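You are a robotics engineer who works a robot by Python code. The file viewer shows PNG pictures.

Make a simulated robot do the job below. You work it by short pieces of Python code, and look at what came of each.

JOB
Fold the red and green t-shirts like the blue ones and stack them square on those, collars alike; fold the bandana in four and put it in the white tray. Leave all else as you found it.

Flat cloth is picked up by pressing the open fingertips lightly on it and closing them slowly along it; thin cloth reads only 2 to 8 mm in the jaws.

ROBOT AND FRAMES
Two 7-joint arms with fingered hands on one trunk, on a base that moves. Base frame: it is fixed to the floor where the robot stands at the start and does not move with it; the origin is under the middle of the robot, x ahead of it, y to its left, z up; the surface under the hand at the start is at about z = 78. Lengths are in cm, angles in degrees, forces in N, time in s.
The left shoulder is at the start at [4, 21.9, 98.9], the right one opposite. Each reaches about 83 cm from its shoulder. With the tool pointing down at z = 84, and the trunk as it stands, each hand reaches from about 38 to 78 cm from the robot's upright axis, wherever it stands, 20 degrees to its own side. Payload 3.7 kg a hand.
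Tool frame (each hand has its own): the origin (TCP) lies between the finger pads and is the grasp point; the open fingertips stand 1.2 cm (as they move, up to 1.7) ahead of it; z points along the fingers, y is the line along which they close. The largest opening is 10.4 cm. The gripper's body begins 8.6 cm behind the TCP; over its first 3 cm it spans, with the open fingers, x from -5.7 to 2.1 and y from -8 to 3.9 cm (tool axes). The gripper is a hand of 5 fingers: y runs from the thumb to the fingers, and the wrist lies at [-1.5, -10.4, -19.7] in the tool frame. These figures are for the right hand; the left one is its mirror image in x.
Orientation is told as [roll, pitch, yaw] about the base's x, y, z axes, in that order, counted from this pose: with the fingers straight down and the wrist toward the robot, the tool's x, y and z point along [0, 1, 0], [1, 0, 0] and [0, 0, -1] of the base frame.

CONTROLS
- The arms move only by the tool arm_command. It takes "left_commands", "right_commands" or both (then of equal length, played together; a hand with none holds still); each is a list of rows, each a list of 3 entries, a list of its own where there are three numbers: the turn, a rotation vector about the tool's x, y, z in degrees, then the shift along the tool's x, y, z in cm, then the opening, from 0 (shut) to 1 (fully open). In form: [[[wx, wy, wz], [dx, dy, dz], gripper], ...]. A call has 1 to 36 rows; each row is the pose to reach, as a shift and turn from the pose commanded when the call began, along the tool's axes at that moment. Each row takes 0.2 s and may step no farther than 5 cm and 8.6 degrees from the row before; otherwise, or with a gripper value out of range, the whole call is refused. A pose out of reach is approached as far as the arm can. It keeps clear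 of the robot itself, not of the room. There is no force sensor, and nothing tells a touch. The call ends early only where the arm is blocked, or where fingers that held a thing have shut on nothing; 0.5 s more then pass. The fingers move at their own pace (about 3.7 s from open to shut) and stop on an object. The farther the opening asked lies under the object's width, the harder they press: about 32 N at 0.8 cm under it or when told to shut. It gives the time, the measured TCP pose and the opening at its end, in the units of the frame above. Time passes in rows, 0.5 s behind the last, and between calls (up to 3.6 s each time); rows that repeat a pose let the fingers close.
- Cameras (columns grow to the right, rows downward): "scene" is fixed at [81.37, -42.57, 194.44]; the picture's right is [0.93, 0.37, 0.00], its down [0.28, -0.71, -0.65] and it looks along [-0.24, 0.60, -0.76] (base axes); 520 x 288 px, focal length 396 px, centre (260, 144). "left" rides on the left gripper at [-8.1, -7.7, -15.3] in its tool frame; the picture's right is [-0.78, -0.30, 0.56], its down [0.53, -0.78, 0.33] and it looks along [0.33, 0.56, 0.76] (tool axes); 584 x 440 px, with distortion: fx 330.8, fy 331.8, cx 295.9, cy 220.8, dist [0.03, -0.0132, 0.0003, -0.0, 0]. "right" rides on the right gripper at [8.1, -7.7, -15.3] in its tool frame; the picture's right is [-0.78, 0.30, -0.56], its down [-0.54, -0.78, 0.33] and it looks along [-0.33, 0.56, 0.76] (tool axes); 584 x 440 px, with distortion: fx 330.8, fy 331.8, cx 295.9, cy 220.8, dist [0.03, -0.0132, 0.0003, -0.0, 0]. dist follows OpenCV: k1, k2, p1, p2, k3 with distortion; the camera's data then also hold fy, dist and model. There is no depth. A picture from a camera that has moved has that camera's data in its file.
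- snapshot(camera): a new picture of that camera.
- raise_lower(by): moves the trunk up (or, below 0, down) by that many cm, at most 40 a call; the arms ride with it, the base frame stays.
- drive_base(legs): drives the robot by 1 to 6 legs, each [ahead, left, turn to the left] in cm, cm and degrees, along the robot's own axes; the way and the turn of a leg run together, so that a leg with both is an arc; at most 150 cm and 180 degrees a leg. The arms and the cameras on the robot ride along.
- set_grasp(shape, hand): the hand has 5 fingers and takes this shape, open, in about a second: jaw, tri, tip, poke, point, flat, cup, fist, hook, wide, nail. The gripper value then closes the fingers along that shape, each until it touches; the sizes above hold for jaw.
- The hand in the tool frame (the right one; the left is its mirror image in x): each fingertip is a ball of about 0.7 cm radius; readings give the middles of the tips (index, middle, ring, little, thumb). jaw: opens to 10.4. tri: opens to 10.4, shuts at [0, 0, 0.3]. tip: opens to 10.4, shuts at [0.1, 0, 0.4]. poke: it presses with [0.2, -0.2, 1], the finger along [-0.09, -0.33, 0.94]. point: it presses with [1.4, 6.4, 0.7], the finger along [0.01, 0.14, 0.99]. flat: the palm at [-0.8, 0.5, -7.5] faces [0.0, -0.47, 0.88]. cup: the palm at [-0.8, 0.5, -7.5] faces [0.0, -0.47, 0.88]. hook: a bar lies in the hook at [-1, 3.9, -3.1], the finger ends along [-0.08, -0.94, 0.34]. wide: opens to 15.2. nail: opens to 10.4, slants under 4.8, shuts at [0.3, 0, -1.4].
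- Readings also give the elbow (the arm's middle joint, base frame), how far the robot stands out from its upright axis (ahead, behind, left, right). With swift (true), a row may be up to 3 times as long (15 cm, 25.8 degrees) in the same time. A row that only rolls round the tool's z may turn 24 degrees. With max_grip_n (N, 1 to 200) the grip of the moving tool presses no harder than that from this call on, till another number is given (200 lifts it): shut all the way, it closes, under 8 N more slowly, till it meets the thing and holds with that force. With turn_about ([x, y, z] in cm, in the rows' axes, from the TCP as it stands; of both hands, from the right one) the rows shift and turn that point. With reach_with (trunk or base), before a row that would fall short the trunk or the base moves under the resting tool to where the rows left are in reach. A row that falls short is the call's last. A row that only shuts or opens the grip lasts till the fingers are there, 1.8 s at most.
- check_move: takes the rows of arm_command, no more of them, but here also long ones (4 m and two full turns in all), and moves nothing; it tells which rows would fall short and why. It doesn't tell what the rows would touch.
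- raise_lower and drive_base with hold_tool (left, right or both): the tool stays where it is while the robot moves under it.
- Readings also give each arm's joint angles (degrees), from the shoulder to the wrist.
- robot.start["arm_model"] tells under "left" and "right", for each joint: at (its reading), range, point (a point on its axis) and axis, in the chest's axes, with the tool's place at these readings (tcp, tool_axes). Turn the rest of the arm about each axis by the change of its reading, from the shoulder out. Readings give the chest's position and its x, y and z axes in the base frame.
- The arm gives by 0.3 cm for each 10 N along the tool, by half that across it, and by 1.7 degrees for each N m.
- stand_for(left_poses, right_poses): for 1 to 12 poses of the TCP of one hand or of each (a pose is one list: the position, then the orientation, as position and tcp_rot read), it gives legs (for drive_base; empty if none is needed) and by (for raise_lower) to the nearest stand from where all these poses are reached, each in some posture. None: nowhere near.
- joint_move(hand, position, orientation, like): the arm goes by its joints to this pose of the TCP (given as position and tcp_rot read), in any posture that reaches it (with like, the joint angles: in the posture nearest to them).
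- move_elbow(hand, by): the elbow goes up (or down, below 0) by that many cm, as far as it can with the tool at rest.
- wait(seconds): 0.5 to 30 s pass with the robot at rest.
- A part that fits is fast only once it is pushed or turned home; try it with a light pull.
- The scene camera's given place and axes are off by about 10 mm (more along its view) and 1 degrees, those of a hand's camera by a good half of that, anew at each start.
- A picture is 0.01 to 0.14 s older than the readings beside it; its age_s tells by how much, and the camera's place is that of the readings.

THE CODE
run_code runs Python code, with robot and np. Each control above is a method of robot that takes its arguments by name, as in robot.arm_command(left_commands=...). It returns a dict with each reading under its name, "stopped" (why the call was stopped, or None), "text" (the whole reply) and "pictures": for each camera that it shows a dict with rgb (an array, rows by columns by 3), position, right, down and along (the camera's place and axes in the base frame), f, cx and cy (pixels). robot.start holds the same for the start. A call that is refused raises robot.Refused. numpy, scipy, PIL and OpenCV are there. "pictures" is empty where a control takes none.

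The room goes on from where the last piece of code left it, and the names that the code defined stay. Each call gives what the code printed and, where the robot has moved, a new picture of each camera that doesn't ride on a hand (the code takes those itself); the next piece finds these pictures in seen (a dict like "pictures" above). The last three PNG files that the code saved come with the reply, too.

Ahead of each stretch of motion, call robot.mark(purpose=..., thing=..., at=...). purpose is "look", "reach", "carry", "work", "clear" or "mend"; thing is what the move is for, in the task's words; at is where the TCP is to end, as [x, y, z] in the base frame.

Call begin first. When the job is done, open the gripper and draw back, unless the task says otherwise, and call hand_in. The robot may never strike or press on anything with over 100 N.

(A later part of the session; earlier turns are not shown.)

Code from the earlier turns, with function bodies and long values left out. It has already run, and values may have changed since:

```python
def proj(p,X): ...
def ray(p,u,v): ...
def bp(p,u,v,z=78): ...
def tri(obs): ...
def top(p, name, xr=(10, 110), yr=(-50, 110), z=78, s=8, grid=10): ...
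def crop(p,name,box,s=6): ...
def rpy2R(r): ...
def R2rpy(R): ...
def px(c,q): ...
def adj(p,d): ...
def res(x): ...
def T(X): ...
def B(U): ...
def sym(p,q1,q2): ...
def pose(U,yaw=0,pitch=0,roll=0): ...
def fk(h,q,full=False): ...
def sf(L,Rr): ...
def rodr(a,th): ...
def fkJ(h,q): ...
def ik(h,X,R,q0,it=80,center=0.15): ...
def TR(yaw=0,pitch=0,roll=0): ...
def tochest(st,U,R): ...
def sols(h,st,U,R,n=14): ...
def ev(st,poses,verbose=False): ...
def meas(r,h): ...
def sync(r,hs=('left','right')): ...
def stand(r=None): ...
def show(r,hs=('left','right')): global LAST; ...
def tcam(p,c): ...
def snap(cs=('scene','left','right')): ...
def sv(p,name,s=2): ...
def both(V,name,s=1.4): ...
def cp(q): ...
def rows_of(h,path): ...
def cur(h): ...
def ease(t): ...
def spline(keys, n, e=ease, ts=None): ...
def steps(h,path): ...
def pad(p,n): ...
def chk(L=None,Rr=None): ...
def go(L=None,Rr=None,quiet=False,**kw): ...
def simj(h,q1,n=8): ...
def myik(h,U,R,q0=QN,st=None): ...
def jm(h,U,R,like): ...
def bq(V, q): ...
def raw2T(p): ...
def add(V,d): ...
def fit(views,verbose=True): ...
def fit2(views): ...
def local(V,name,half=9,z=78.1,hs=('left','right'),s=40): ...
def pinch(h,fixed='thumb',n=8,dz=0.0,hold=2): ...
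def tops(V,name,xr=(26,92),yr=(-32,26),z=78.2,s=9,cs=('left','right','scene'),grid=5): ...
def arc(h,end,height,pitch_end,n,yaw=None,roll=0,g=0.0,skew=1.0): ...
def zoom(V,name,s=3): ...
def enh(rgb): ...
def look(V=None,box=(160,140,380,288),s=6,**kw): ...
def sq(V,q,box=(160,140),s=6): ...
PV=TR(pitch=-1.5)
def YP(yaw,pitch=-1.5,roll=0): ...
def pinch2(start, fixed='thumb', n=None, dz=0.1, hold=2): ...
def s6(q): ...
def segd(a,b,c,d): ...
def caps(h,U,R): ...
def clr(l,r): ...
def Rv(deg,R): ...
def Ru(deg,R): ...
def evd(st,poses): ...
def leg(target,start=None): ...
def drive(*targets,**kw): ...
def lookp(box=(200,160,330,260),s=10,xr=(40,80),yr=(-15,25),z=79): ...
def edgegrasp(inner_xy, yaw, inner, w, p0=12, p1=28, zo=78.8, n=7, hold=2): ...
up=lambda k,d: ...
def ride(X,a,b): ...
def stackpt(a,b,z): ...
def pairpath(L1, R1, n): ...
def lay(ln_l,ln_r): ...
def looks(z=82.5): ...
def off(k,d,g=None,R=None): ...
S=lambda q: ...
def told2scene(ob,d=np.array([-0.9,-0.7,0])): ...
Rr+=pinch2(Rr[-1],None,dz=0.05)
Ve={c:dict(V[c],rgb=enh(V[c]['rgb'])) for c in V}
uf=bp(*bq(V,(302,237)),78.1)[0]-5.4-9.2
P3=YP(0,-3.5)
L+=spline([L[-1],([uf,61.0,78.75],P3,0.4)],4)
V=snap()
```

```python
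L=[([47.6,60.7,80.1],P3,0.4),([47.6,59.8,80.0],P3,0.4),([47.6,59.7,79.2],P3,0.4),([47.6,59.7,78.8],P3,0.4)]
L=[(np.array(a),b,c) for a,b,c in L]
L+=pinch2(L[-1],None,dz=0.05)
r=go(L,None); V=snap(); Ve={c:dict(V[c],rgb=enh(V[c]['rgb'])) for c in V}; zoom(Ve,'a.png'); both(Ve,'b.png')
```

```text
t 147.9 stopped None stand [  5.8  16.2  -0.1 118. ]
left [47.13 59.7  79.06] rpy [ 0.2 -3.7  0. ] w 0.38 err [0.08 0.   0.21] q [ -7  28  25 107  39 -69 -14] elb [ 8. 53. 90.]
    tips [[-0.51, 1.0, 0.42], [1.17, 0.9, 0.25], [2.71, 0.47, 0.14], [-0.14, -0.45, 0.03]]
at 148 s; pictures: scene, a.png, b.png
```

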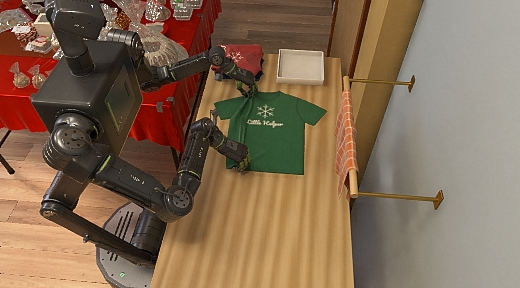

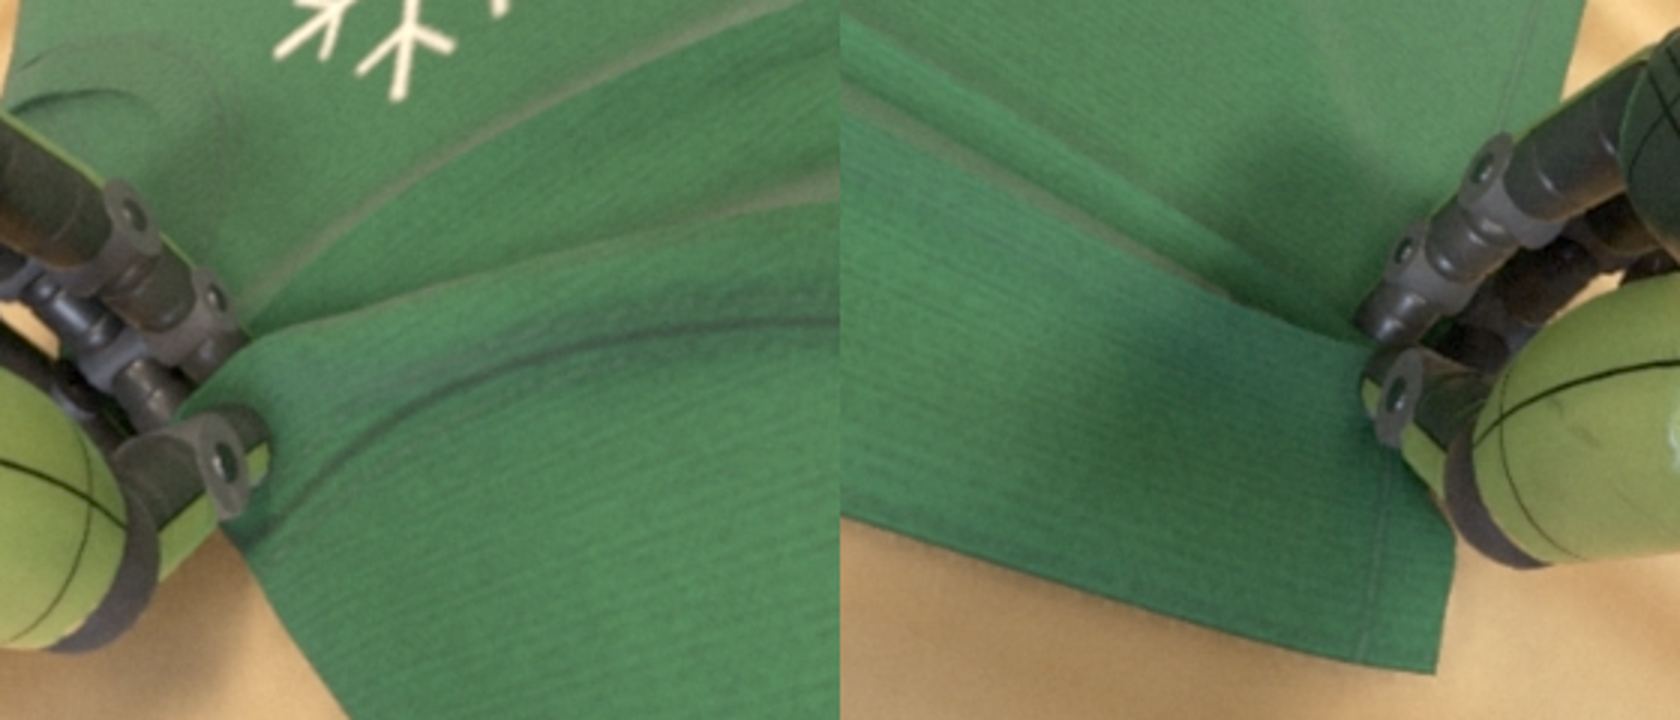

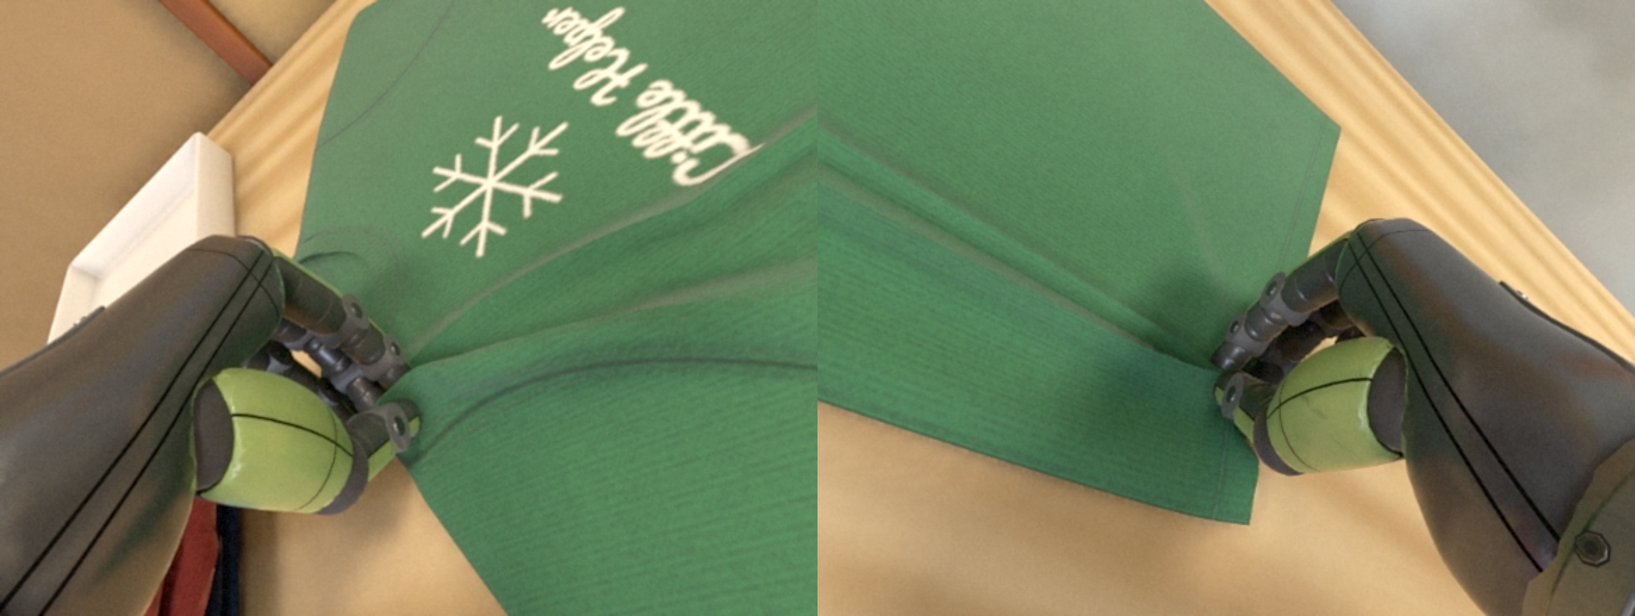

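```python
robot.mark(purpose='carry',thing='green t-shirt, lift to turn over',at=list(B([36,29.5,115])))
L=spline([cur('left'),([48,59,89],YP(0,3),0),([47,52,103],YP(0,10),0),([42,39,113.5],YP(0,16),0),([36,29.6,115],YP(0,20),0)],22)
Rr=spline([cur('right'),([48.3,22.2,89],YP(0,3),0),([47,15,103],YP(0,10),0),([42,2,113.5],YP(0,16),0),([36,-7.5,115],YP(0,20),0)],22)
print(np.round([np.linalg.norm(a[0]-b[0]) for a,b in zip(L,Rr)],1)); chk(L,Rr)
r=go(L,Rr); V=look(box=(130,80,380,288),s=5,yr=(-20,45))
```

```text
[36.4 36.5 36.5 36.6 36.8 36.9 37.  37.1 37.1 37.  37.1 37.1 37.1 37.1 37.1 37.1 37.1 37.1 37.1 37.1 37.1 37.1]
CHECK every row is in reach
left fingertips at the last pose, as now bent (base frame): [[27.2, 38.2, 114.3], [26.7, 39.8, 114.4], [25.9, 41.1, 114.8], [26.0, 42.9, 115.9], [26.0, 38.2, 115.1]]
right fingertips at the last pose, as now bent (base frame): [[37.5, 3.7, 114.1], [37.7, 1.9, 114.3], [37.7, 0.4, 114.8], [38.8, -0.9, 115.8], [36.7, 3.0, 115.0]]
t 153.5 stopped None stand [  5.8  16.1  -0.1 118. ]
left [ 35.99  29.49 115.  ] rpy [ 0.2 20.   0.1] w 0.0 err [-0.01 -0.11  0.  ] q [ 112   44  -70  127  108 -107   87] elb [ 32.  59. 128.]
    tips [[-0.52, 0.95, 0.5], [1.32, 0.68, 0.33], [2.73, 0.11, -0.04], [-0.19, -0.54, 0.18]]
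right [ 35.99  -7.58 115.01] rpy [ 0.2 19.8 -0.1] w 0.35 err [-0.01 -0.08  0.01] q [ 113   65  -71  129  108 -107   67] elb [ 23. -34. 125.]
    tips [[0.68, 1.35, 0.44], [-1.19, 0.87, 0.31], [-2.67, 0.4, -0.04], [0.11, 0.32, -0.07]]
at 154 s; pictures: scene, b.png, a.png, c.png
```

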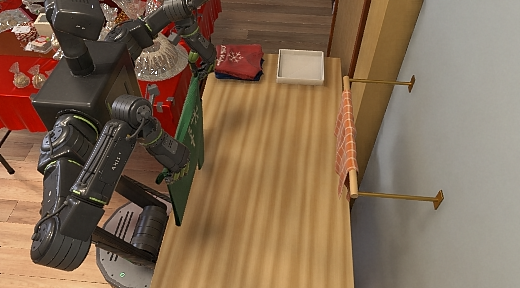

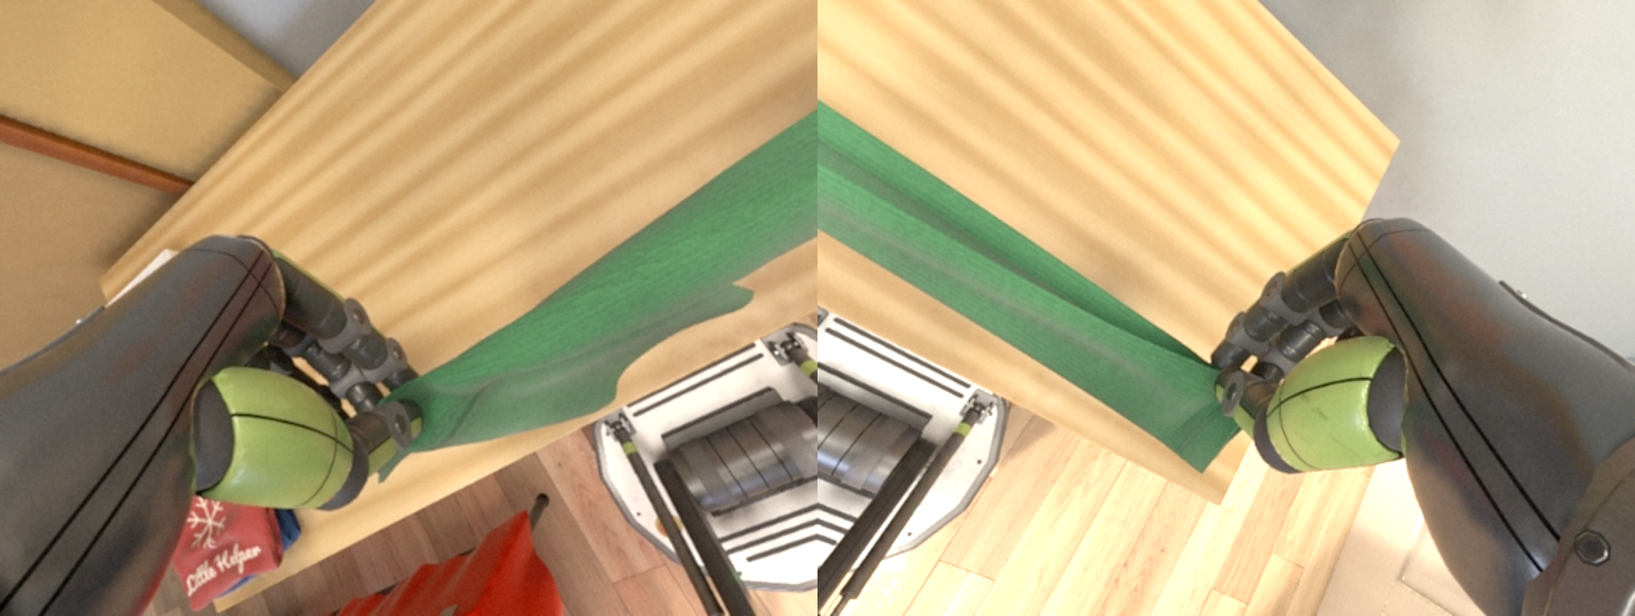

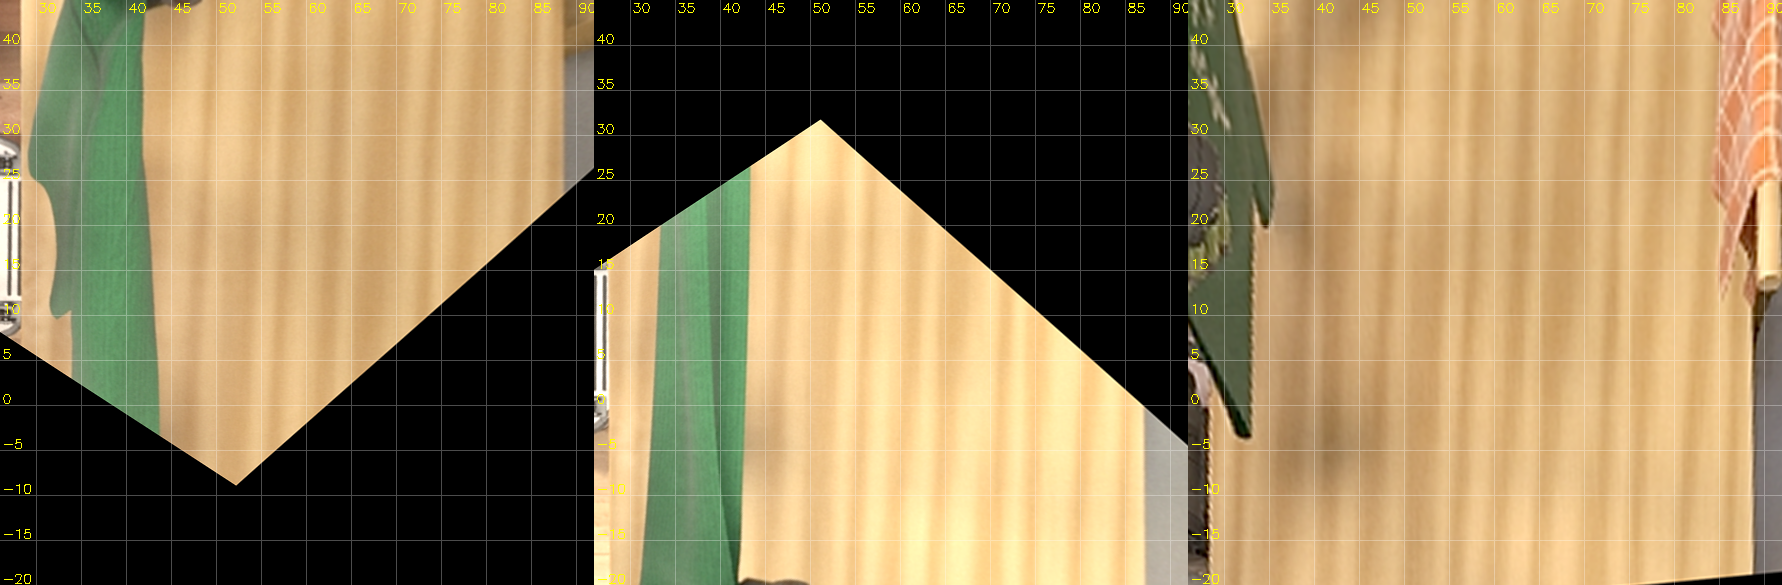

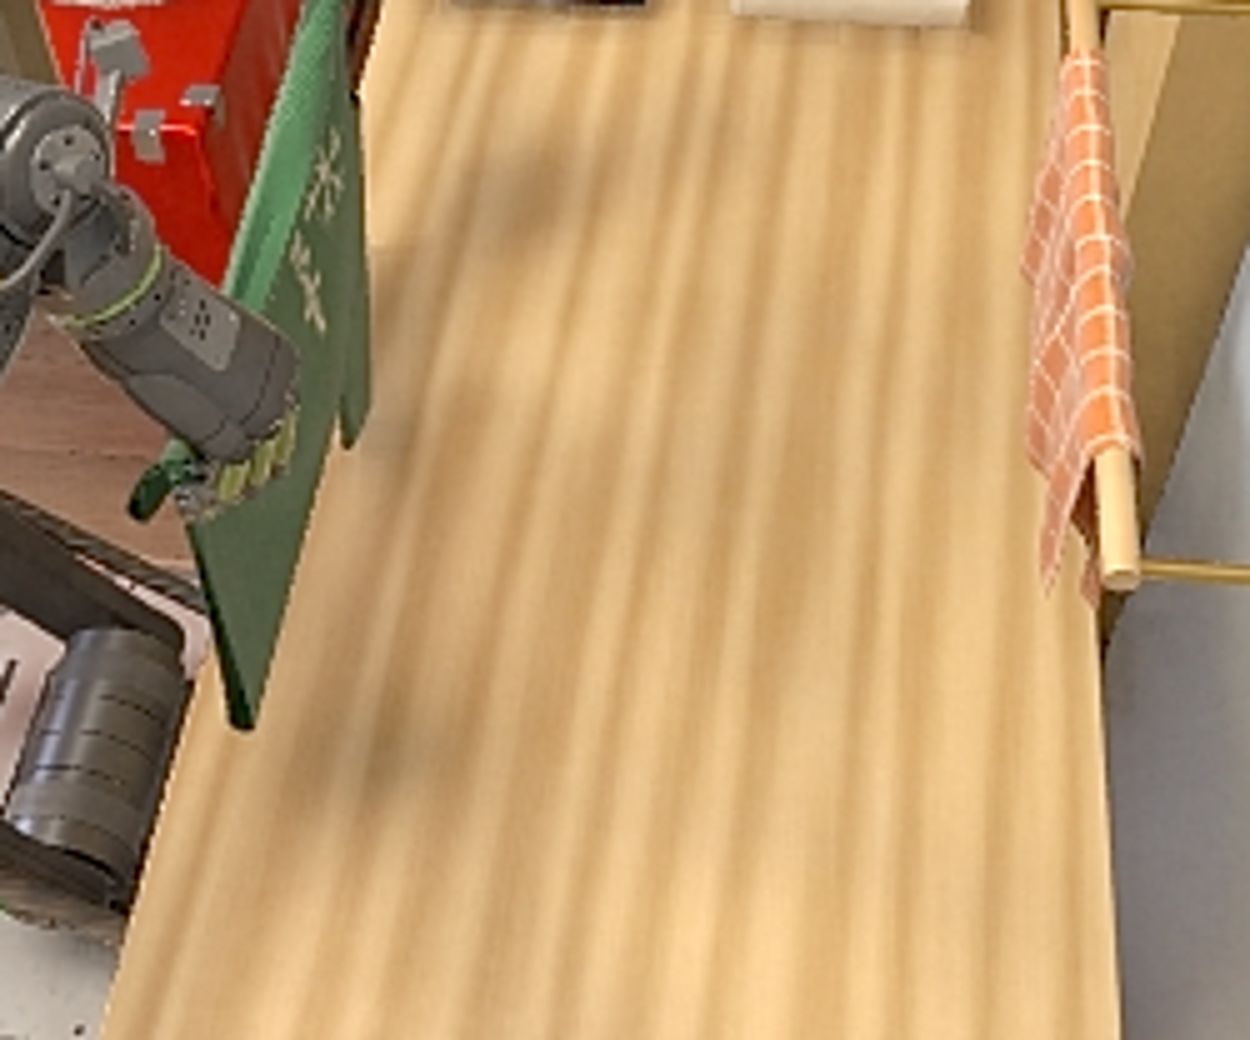

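```python
robot.mark(purpose='work',thing='green t-shirt, lay face down with one side folded',at=list(B([67.8,29.6,80.8])))
ks=[(36.3,112.6,20),(44,105.3,18),(54,95.6,16),(63,86.2,16),(67.8,80.8,18)]
L=spline([cur('left')]+[([u,29.6,z],YP(0,p),0) for u,z,p in ks],24)
Rr=spline([cur('right')]+[([u,-7.5,z],YP(0,p),0) for u,z,p in ks],24)
chk(L,Rr)
r=go(L,Rr); V=look(box=(160,110,380,288),s=6,yr=(-20,45))
```

```text
CHECK every row is in reach
left fingertips at the last pose, as now bent (base frame): [[57.6, 47.2, 80.1], [57.0, 48.9, 80.3], [56.2, 50.1, 80.8], [56.2, 51.6, 81.9], [56.4, 47.1, 80.9]]
right fingertips at the last pose, as now bent (base frame): [[68.0, 12.7, 79.9], [68.2, 10.9, 80.2], [68.3, 9.3, 80.6], [69.3, 7.9, 81.7], [67.3, 12.0, 80.8]]
t 159.0 stopped None stand [  6.1  16.1  -0.1 118. ]
left [67.8  29.59 80.82] rpy [-0.1 17.9  0. ] w 0.0 err [ 0.   -0.01  0.02] q [ 74  19 -90  54  68 -62  40] elb [ 39.  46. 110.]
    tips [[-0.52, 0.95, 0.5], [1.32, 0.68, 0.33], [2.73, 0.11, -0.04], [-0.19, -0.54, 0.18]]
right [67.76 -7.49 80.73] rpy [ 0.4 18.   0.1] w 0.35 err [-0.04  0.01 -0.07] q [ 74  29 -89  54  73 -59  29] elb [ 37. -20. 110.]
    tips [[0.68, 1.35, 0.44], [-1.19, 0.87, 0.31], [-2.67, 0.4, -0.04], [0.11, 0.32, -0.07]]
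at 159 s; pictures: scene, b.png, a.png, c.png
```

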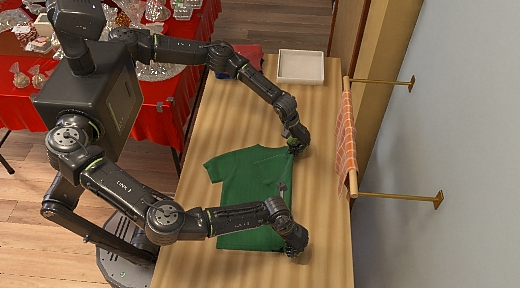

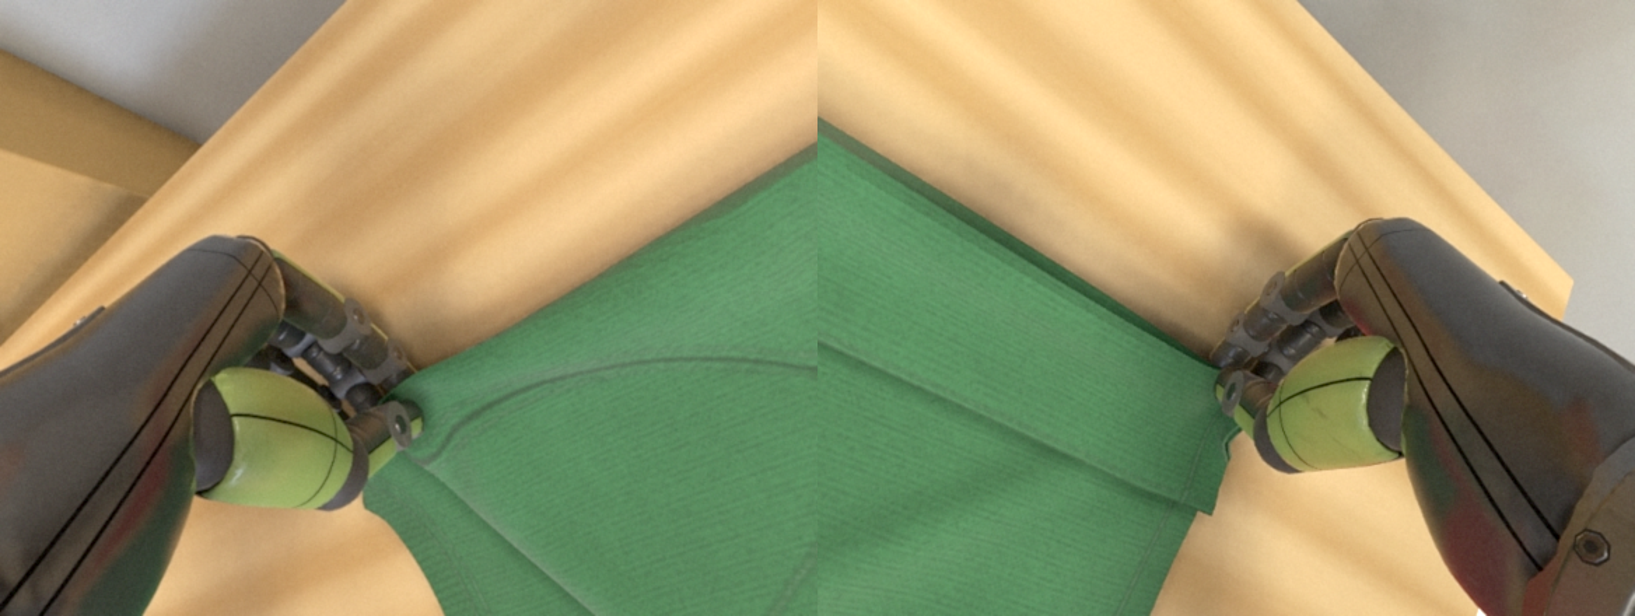

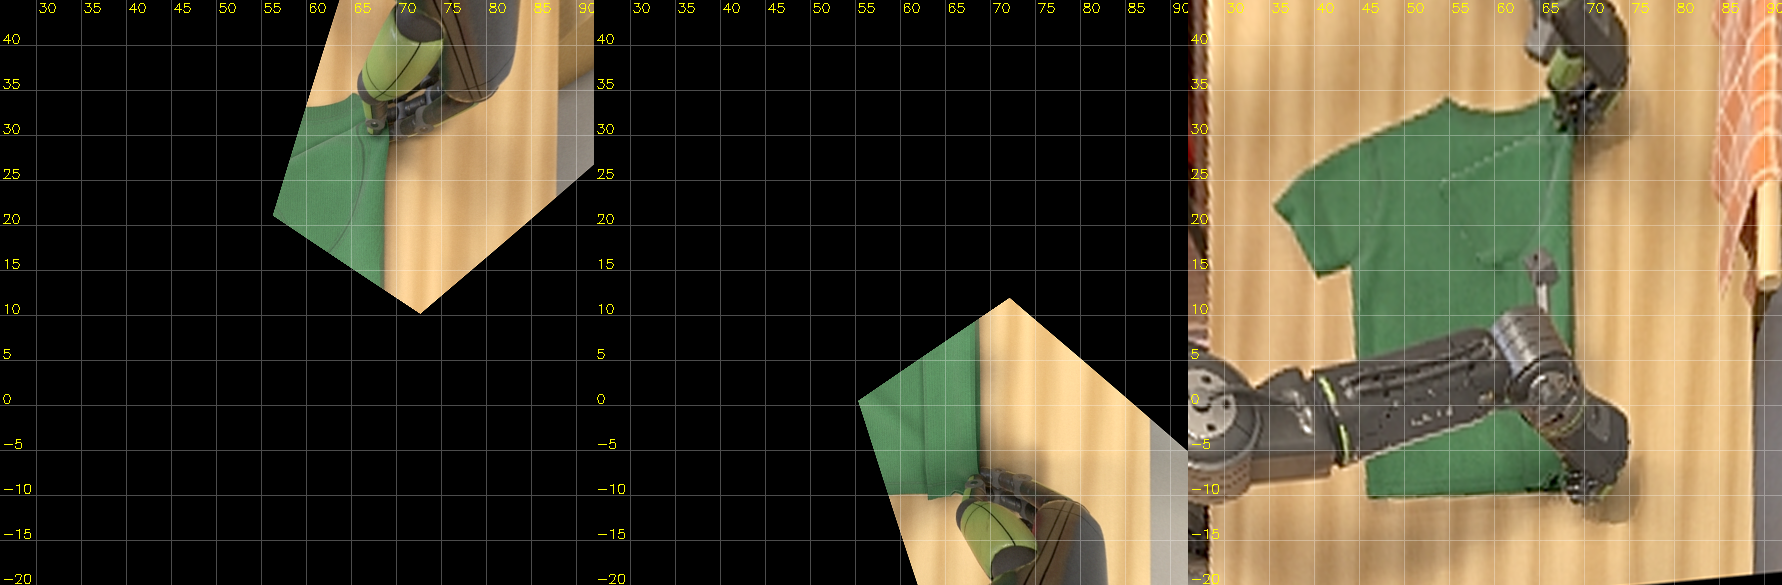

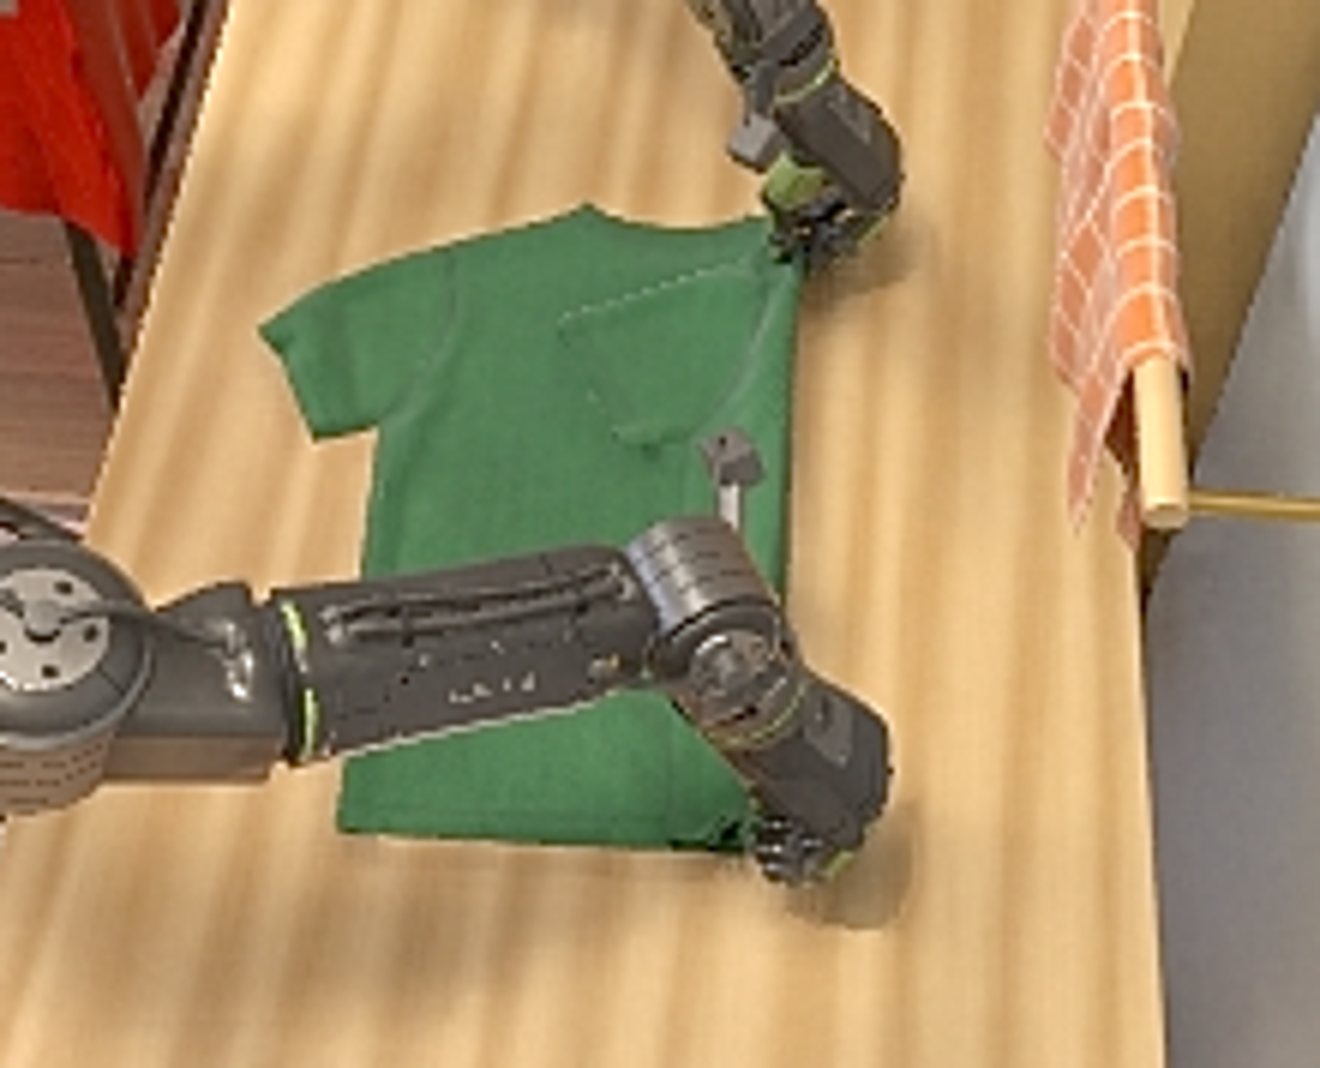

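```python
robot.mark(purpose='clear',thing='green t-shirt, far fold',at=list(B([50,23,88])))
l0,r0=cur('left'),cur('right')
L=spline([l0,off(l0,[1.2,0,0.1],0.27,YP(0,10))],5,e=lambda t:t); Rr=spline([r0,off(r0,[1.2,0,0.1],0.27,YP(0,10))],5,e=lambda t:t)
L+=spline([L[-1],off(l0,[3.2,0,0.2],0.27,YP(0,4)),off(l0,[3.0,0,4],0.3,YP(0,2)),([58,25,88],YP(-8,-2),0.33),([47,22,87],YP(-15,-3.5),0.33)],14,ts=[0,0.18,0.36,0.7,1],e=lambda t:t)
Rr+=spline([Rr[-1],off(r0,[3.2,0,0.2],0.27,YP(0,4)),off(r0,[3.0,0,4],0.27,YP(0,2)),([60,-8,88],YP(0),0.27),([51,-8,87],YP(0),0.27)],14,ts=[0,0.18,0.36,0.7,1],e=lambda t:t)
chk(L,Rr)
r=go(L,Rr); V=look(box=(160,110,380,288),s=6,yr=(-20,45))
```

```text
CHECK every row is in reach
left fingertips at the last pose, as now bent (base frame): [[39.9, 33.8, 86.5], [39.7, 35.6, 86.7], [39.0, 37.0, 87.0], [39.0, 38.5, 88.2], [38.5, 34.1, 86.9]]
right fingertips at the last pose, as now bent (base frame): [[52.3, 7.6, 86.5], [52.4, 5.7, 86.7], [52.3, 4.1, 86.9], [52.9, 2.6, 88.1], [51.3, 6.8, 87.0]]
t 163.4 stopped None stand [  5.9  16.   -0.1 118.1]
left [47.06 22.   86.97] rpy [ -0.1  -3.5 -14.8] w 3.52 err [ 0.06 -0.   -0.03] q [  74   37 -100  127   27  -76   85] elb [ 35.  56. 111.]
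    tips [[-0.64, 2.4, 0.38], [1.12, 2.41, 0.42], [2.81, 2.52, -0.02], [-0.01, -2.47, 0.27]]
right [50.96 -8.01 86.88] rpy [ 0.3 -1.4 -0.1] w 2.69 err [-0.04 -0.01 -0.12] q [ 70  64 -92 123  35 -63  74] elb [ 24. -34. 113.]
    tips [[0.51, 2.1, 0.41], [-1.07, 2.14, 0.35], [-2.7, 2.21, 0.02], [0.04, -2.16, 0.24]]
at 163 s; pictures: scene, b.png, a.png, c.png
```

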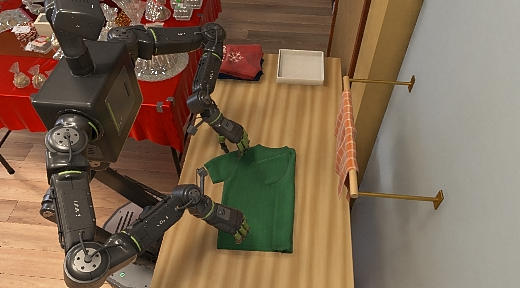

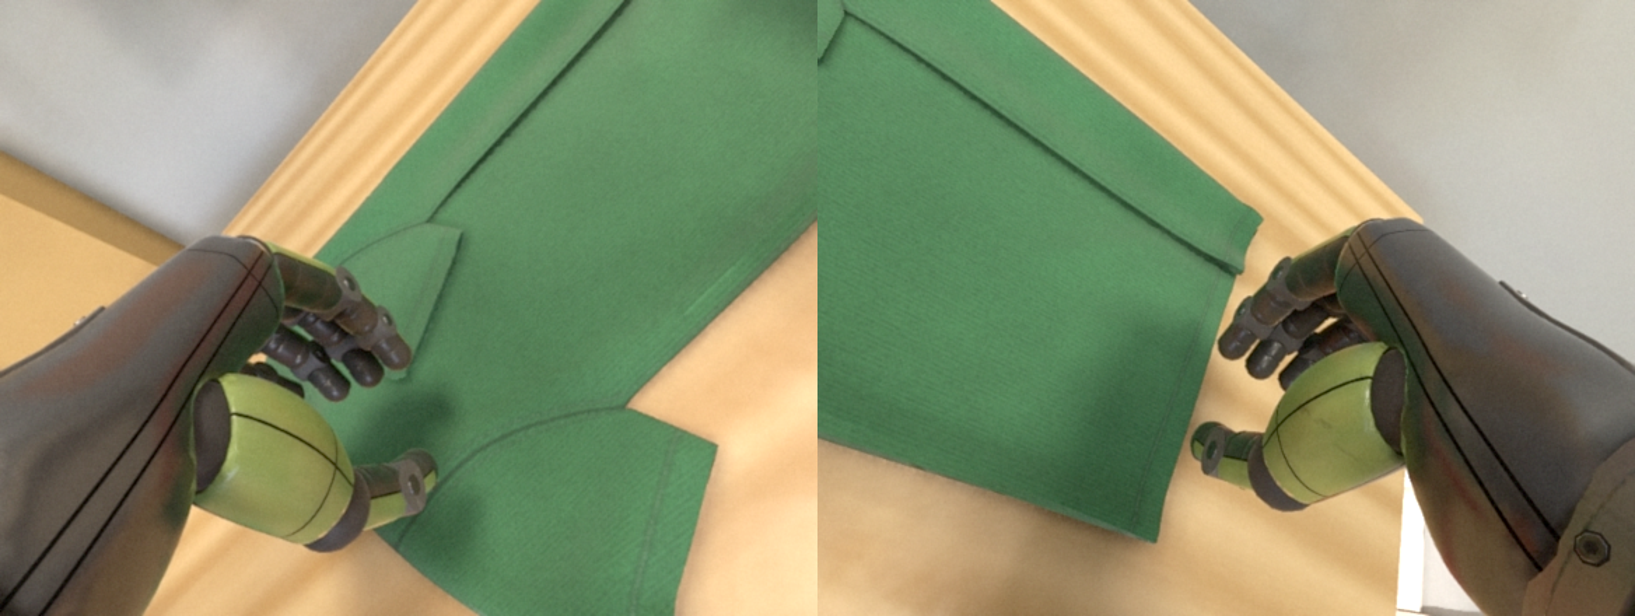

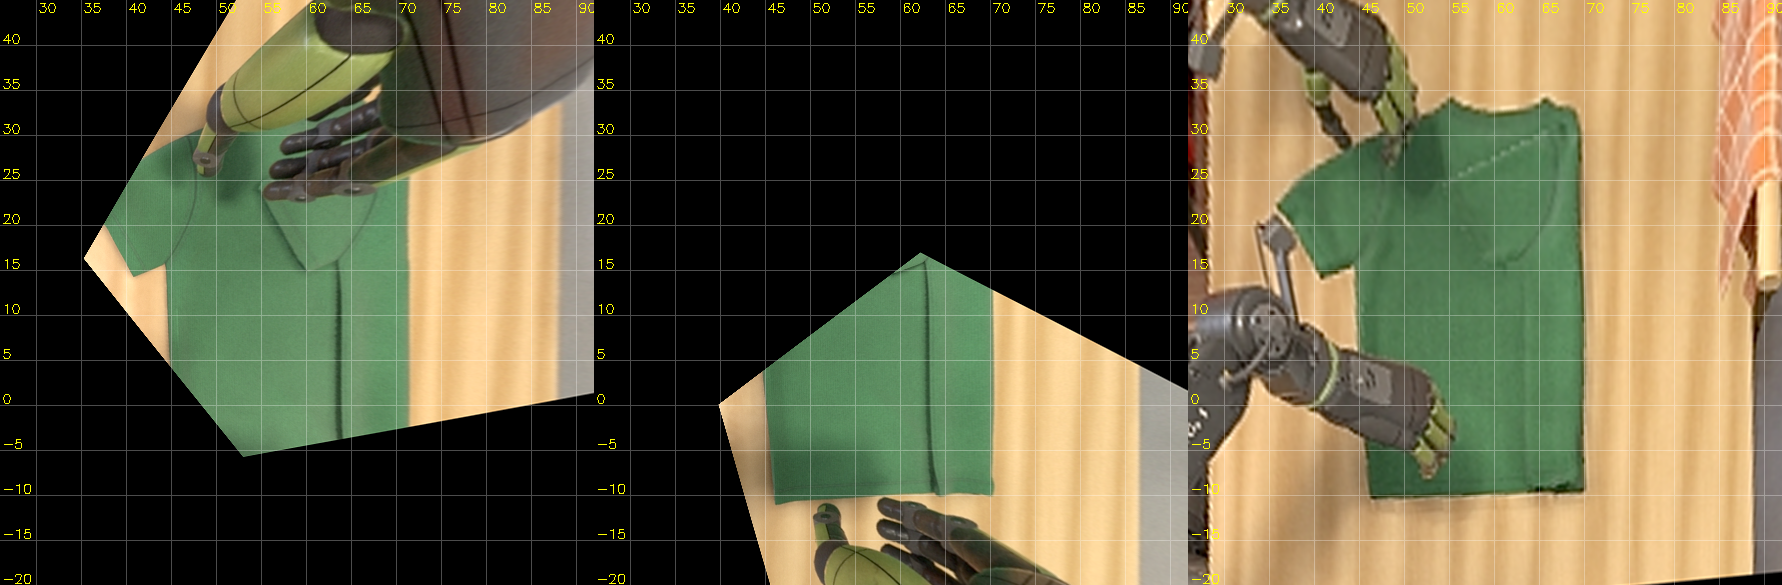

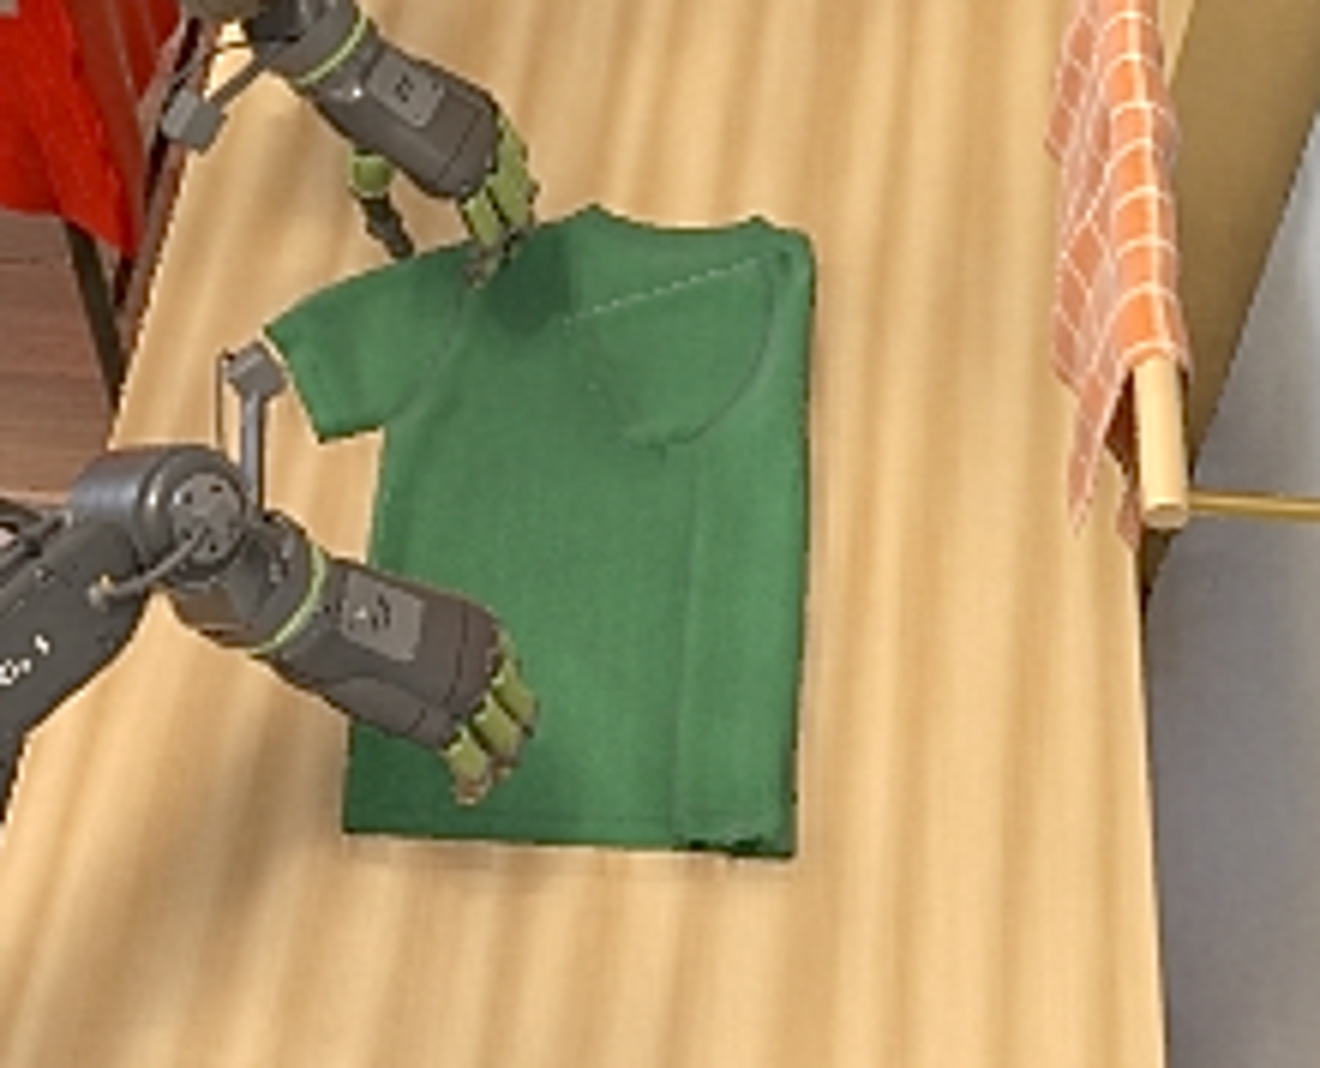

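```python
robot.mark(purpose='reach',thing='green t-shirt, near sleeve and hem corner',at=list(B([40,21.5,81])))
RL=YP(-15,-3.5); RRh=YP(0,-2)
L=spline([cur('left'),([41,21.6,84],RL,0.34),([40.0,21.5,81],RL,0.34)],6)
Rr=spline([cur('right'),([48.8,-8,84],RRh,0.28),([48.5,-8.0,81],RRh,0.28)],6)
r=go(L,Rr); V=snap(); local(V,'a.png',z=78.3); both(V,'b.png')
```

```text
t 165.0 stopped None stand [  5.9  16.   -0.1 118. ]
left [40.   21.51 80.97] rpy [  0.3  -3.4 -14.9] w 3.58 err [ 0.    0.01 -0.03] q [  64   34 -107  131   11  -83   94] elb [ 34.  54. 106.]
    tips [[-0.64, 2.4, 0.38], [1.12, 2.41, 0.42], [2.81, 2.52, -0.02], [0.01, -2.57, 0.26]]
right [48.45 -8.01 80.89] rpy [ 0.  -1.8 -0.1] w 2.85 err [-0.05 -0.01 -0.11] q [ 63  63 -96 122  21 -60  82] elb [ 24. -33. 111.]
    tips [[0.51, 2.1, 0.41], [-1.02, 2.25, 0.41], [-2.7, 2.21, 0.02], [0.02, -2.27, 0.26]]
at 165 s; pictures: scene, a.png, b.png
```

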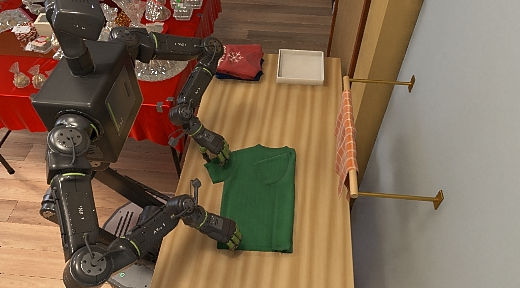

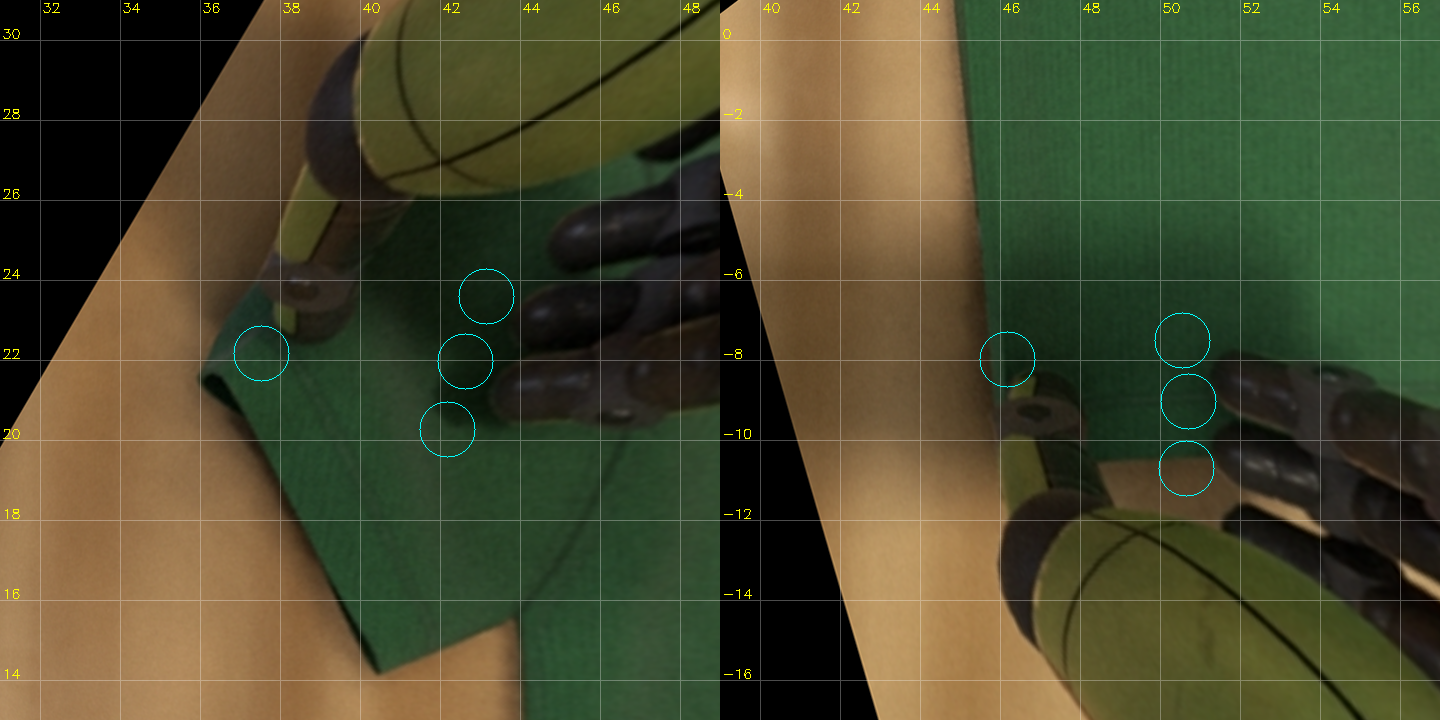

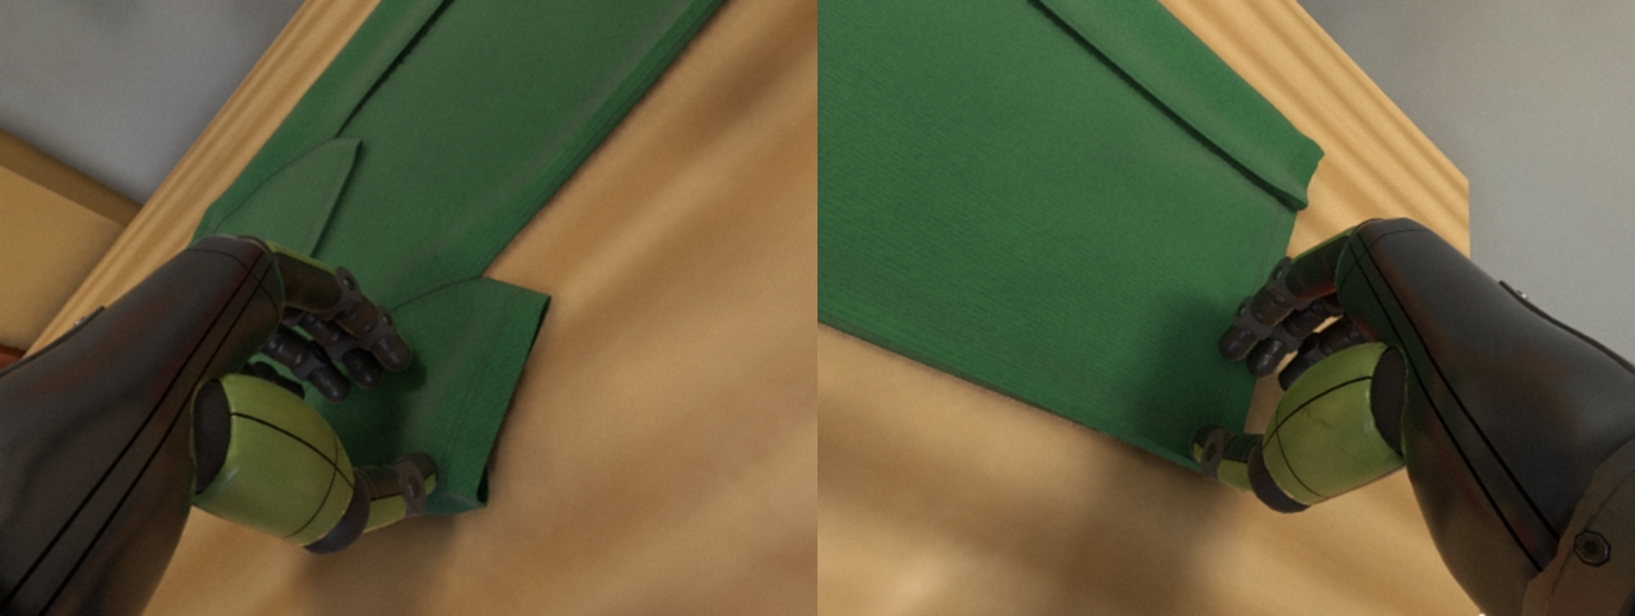

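```python
robot.mark(purpose='work',thing='green t-shirt, pinch near side',at=list(B([41.5,21,79])))
L=spline([cur('left'),([39.9,21.4,78.9],RL,0.34)],4); Rr=spline([cur('right'),([47.85,-8.1,79.0],RRh,0.245)],4)
L+=pinch2(L[-1],'fingers',dz=0.05); Rr+=pinch2(Rr[-1],'fingers',dz=0.05)
r=go(L,Rr); V=look(box=(160,110,380,288),s=6,yr=(-20,45)); zoom({c:dict(V[c],rgb=enh(V[c]['rgb'])) for c in V},'b.png')
```

```text
t 168.4 stopped None stand [  5.8  16.   -0.1 118.1]
left [41.48 20.84 79.22] rpy [  0.   -3.7 -15.1] w 0.29 err [-0.01 -0.14  0.27] q [  63   33 -108  126   10  -79   94] elb [ 34.  54. 105.]
    tips [[-0.92, 1.49, 0.44], [1.17, 0.47, 0.18], [2.82, 0.47, 0.11], [-0.18, 0.38, -0.31]]
right [48.98 -8.07 79.11] rpy [ 0.1 -2.  -0.1] w 0.29 err [-0.01  0.03  0.06] q [ 60  62 -96 119  19 -57  83] elb [ 24. -33. 110.]
    tips [[0.56, 1.03, 0.4], [-1.13, 0.88, 0.26], [-2.67, 0.34, 0.0], [0.01, 0.53, -0.31]]
at 168 s; pictures: scene, a.png, c.png, b.png
```

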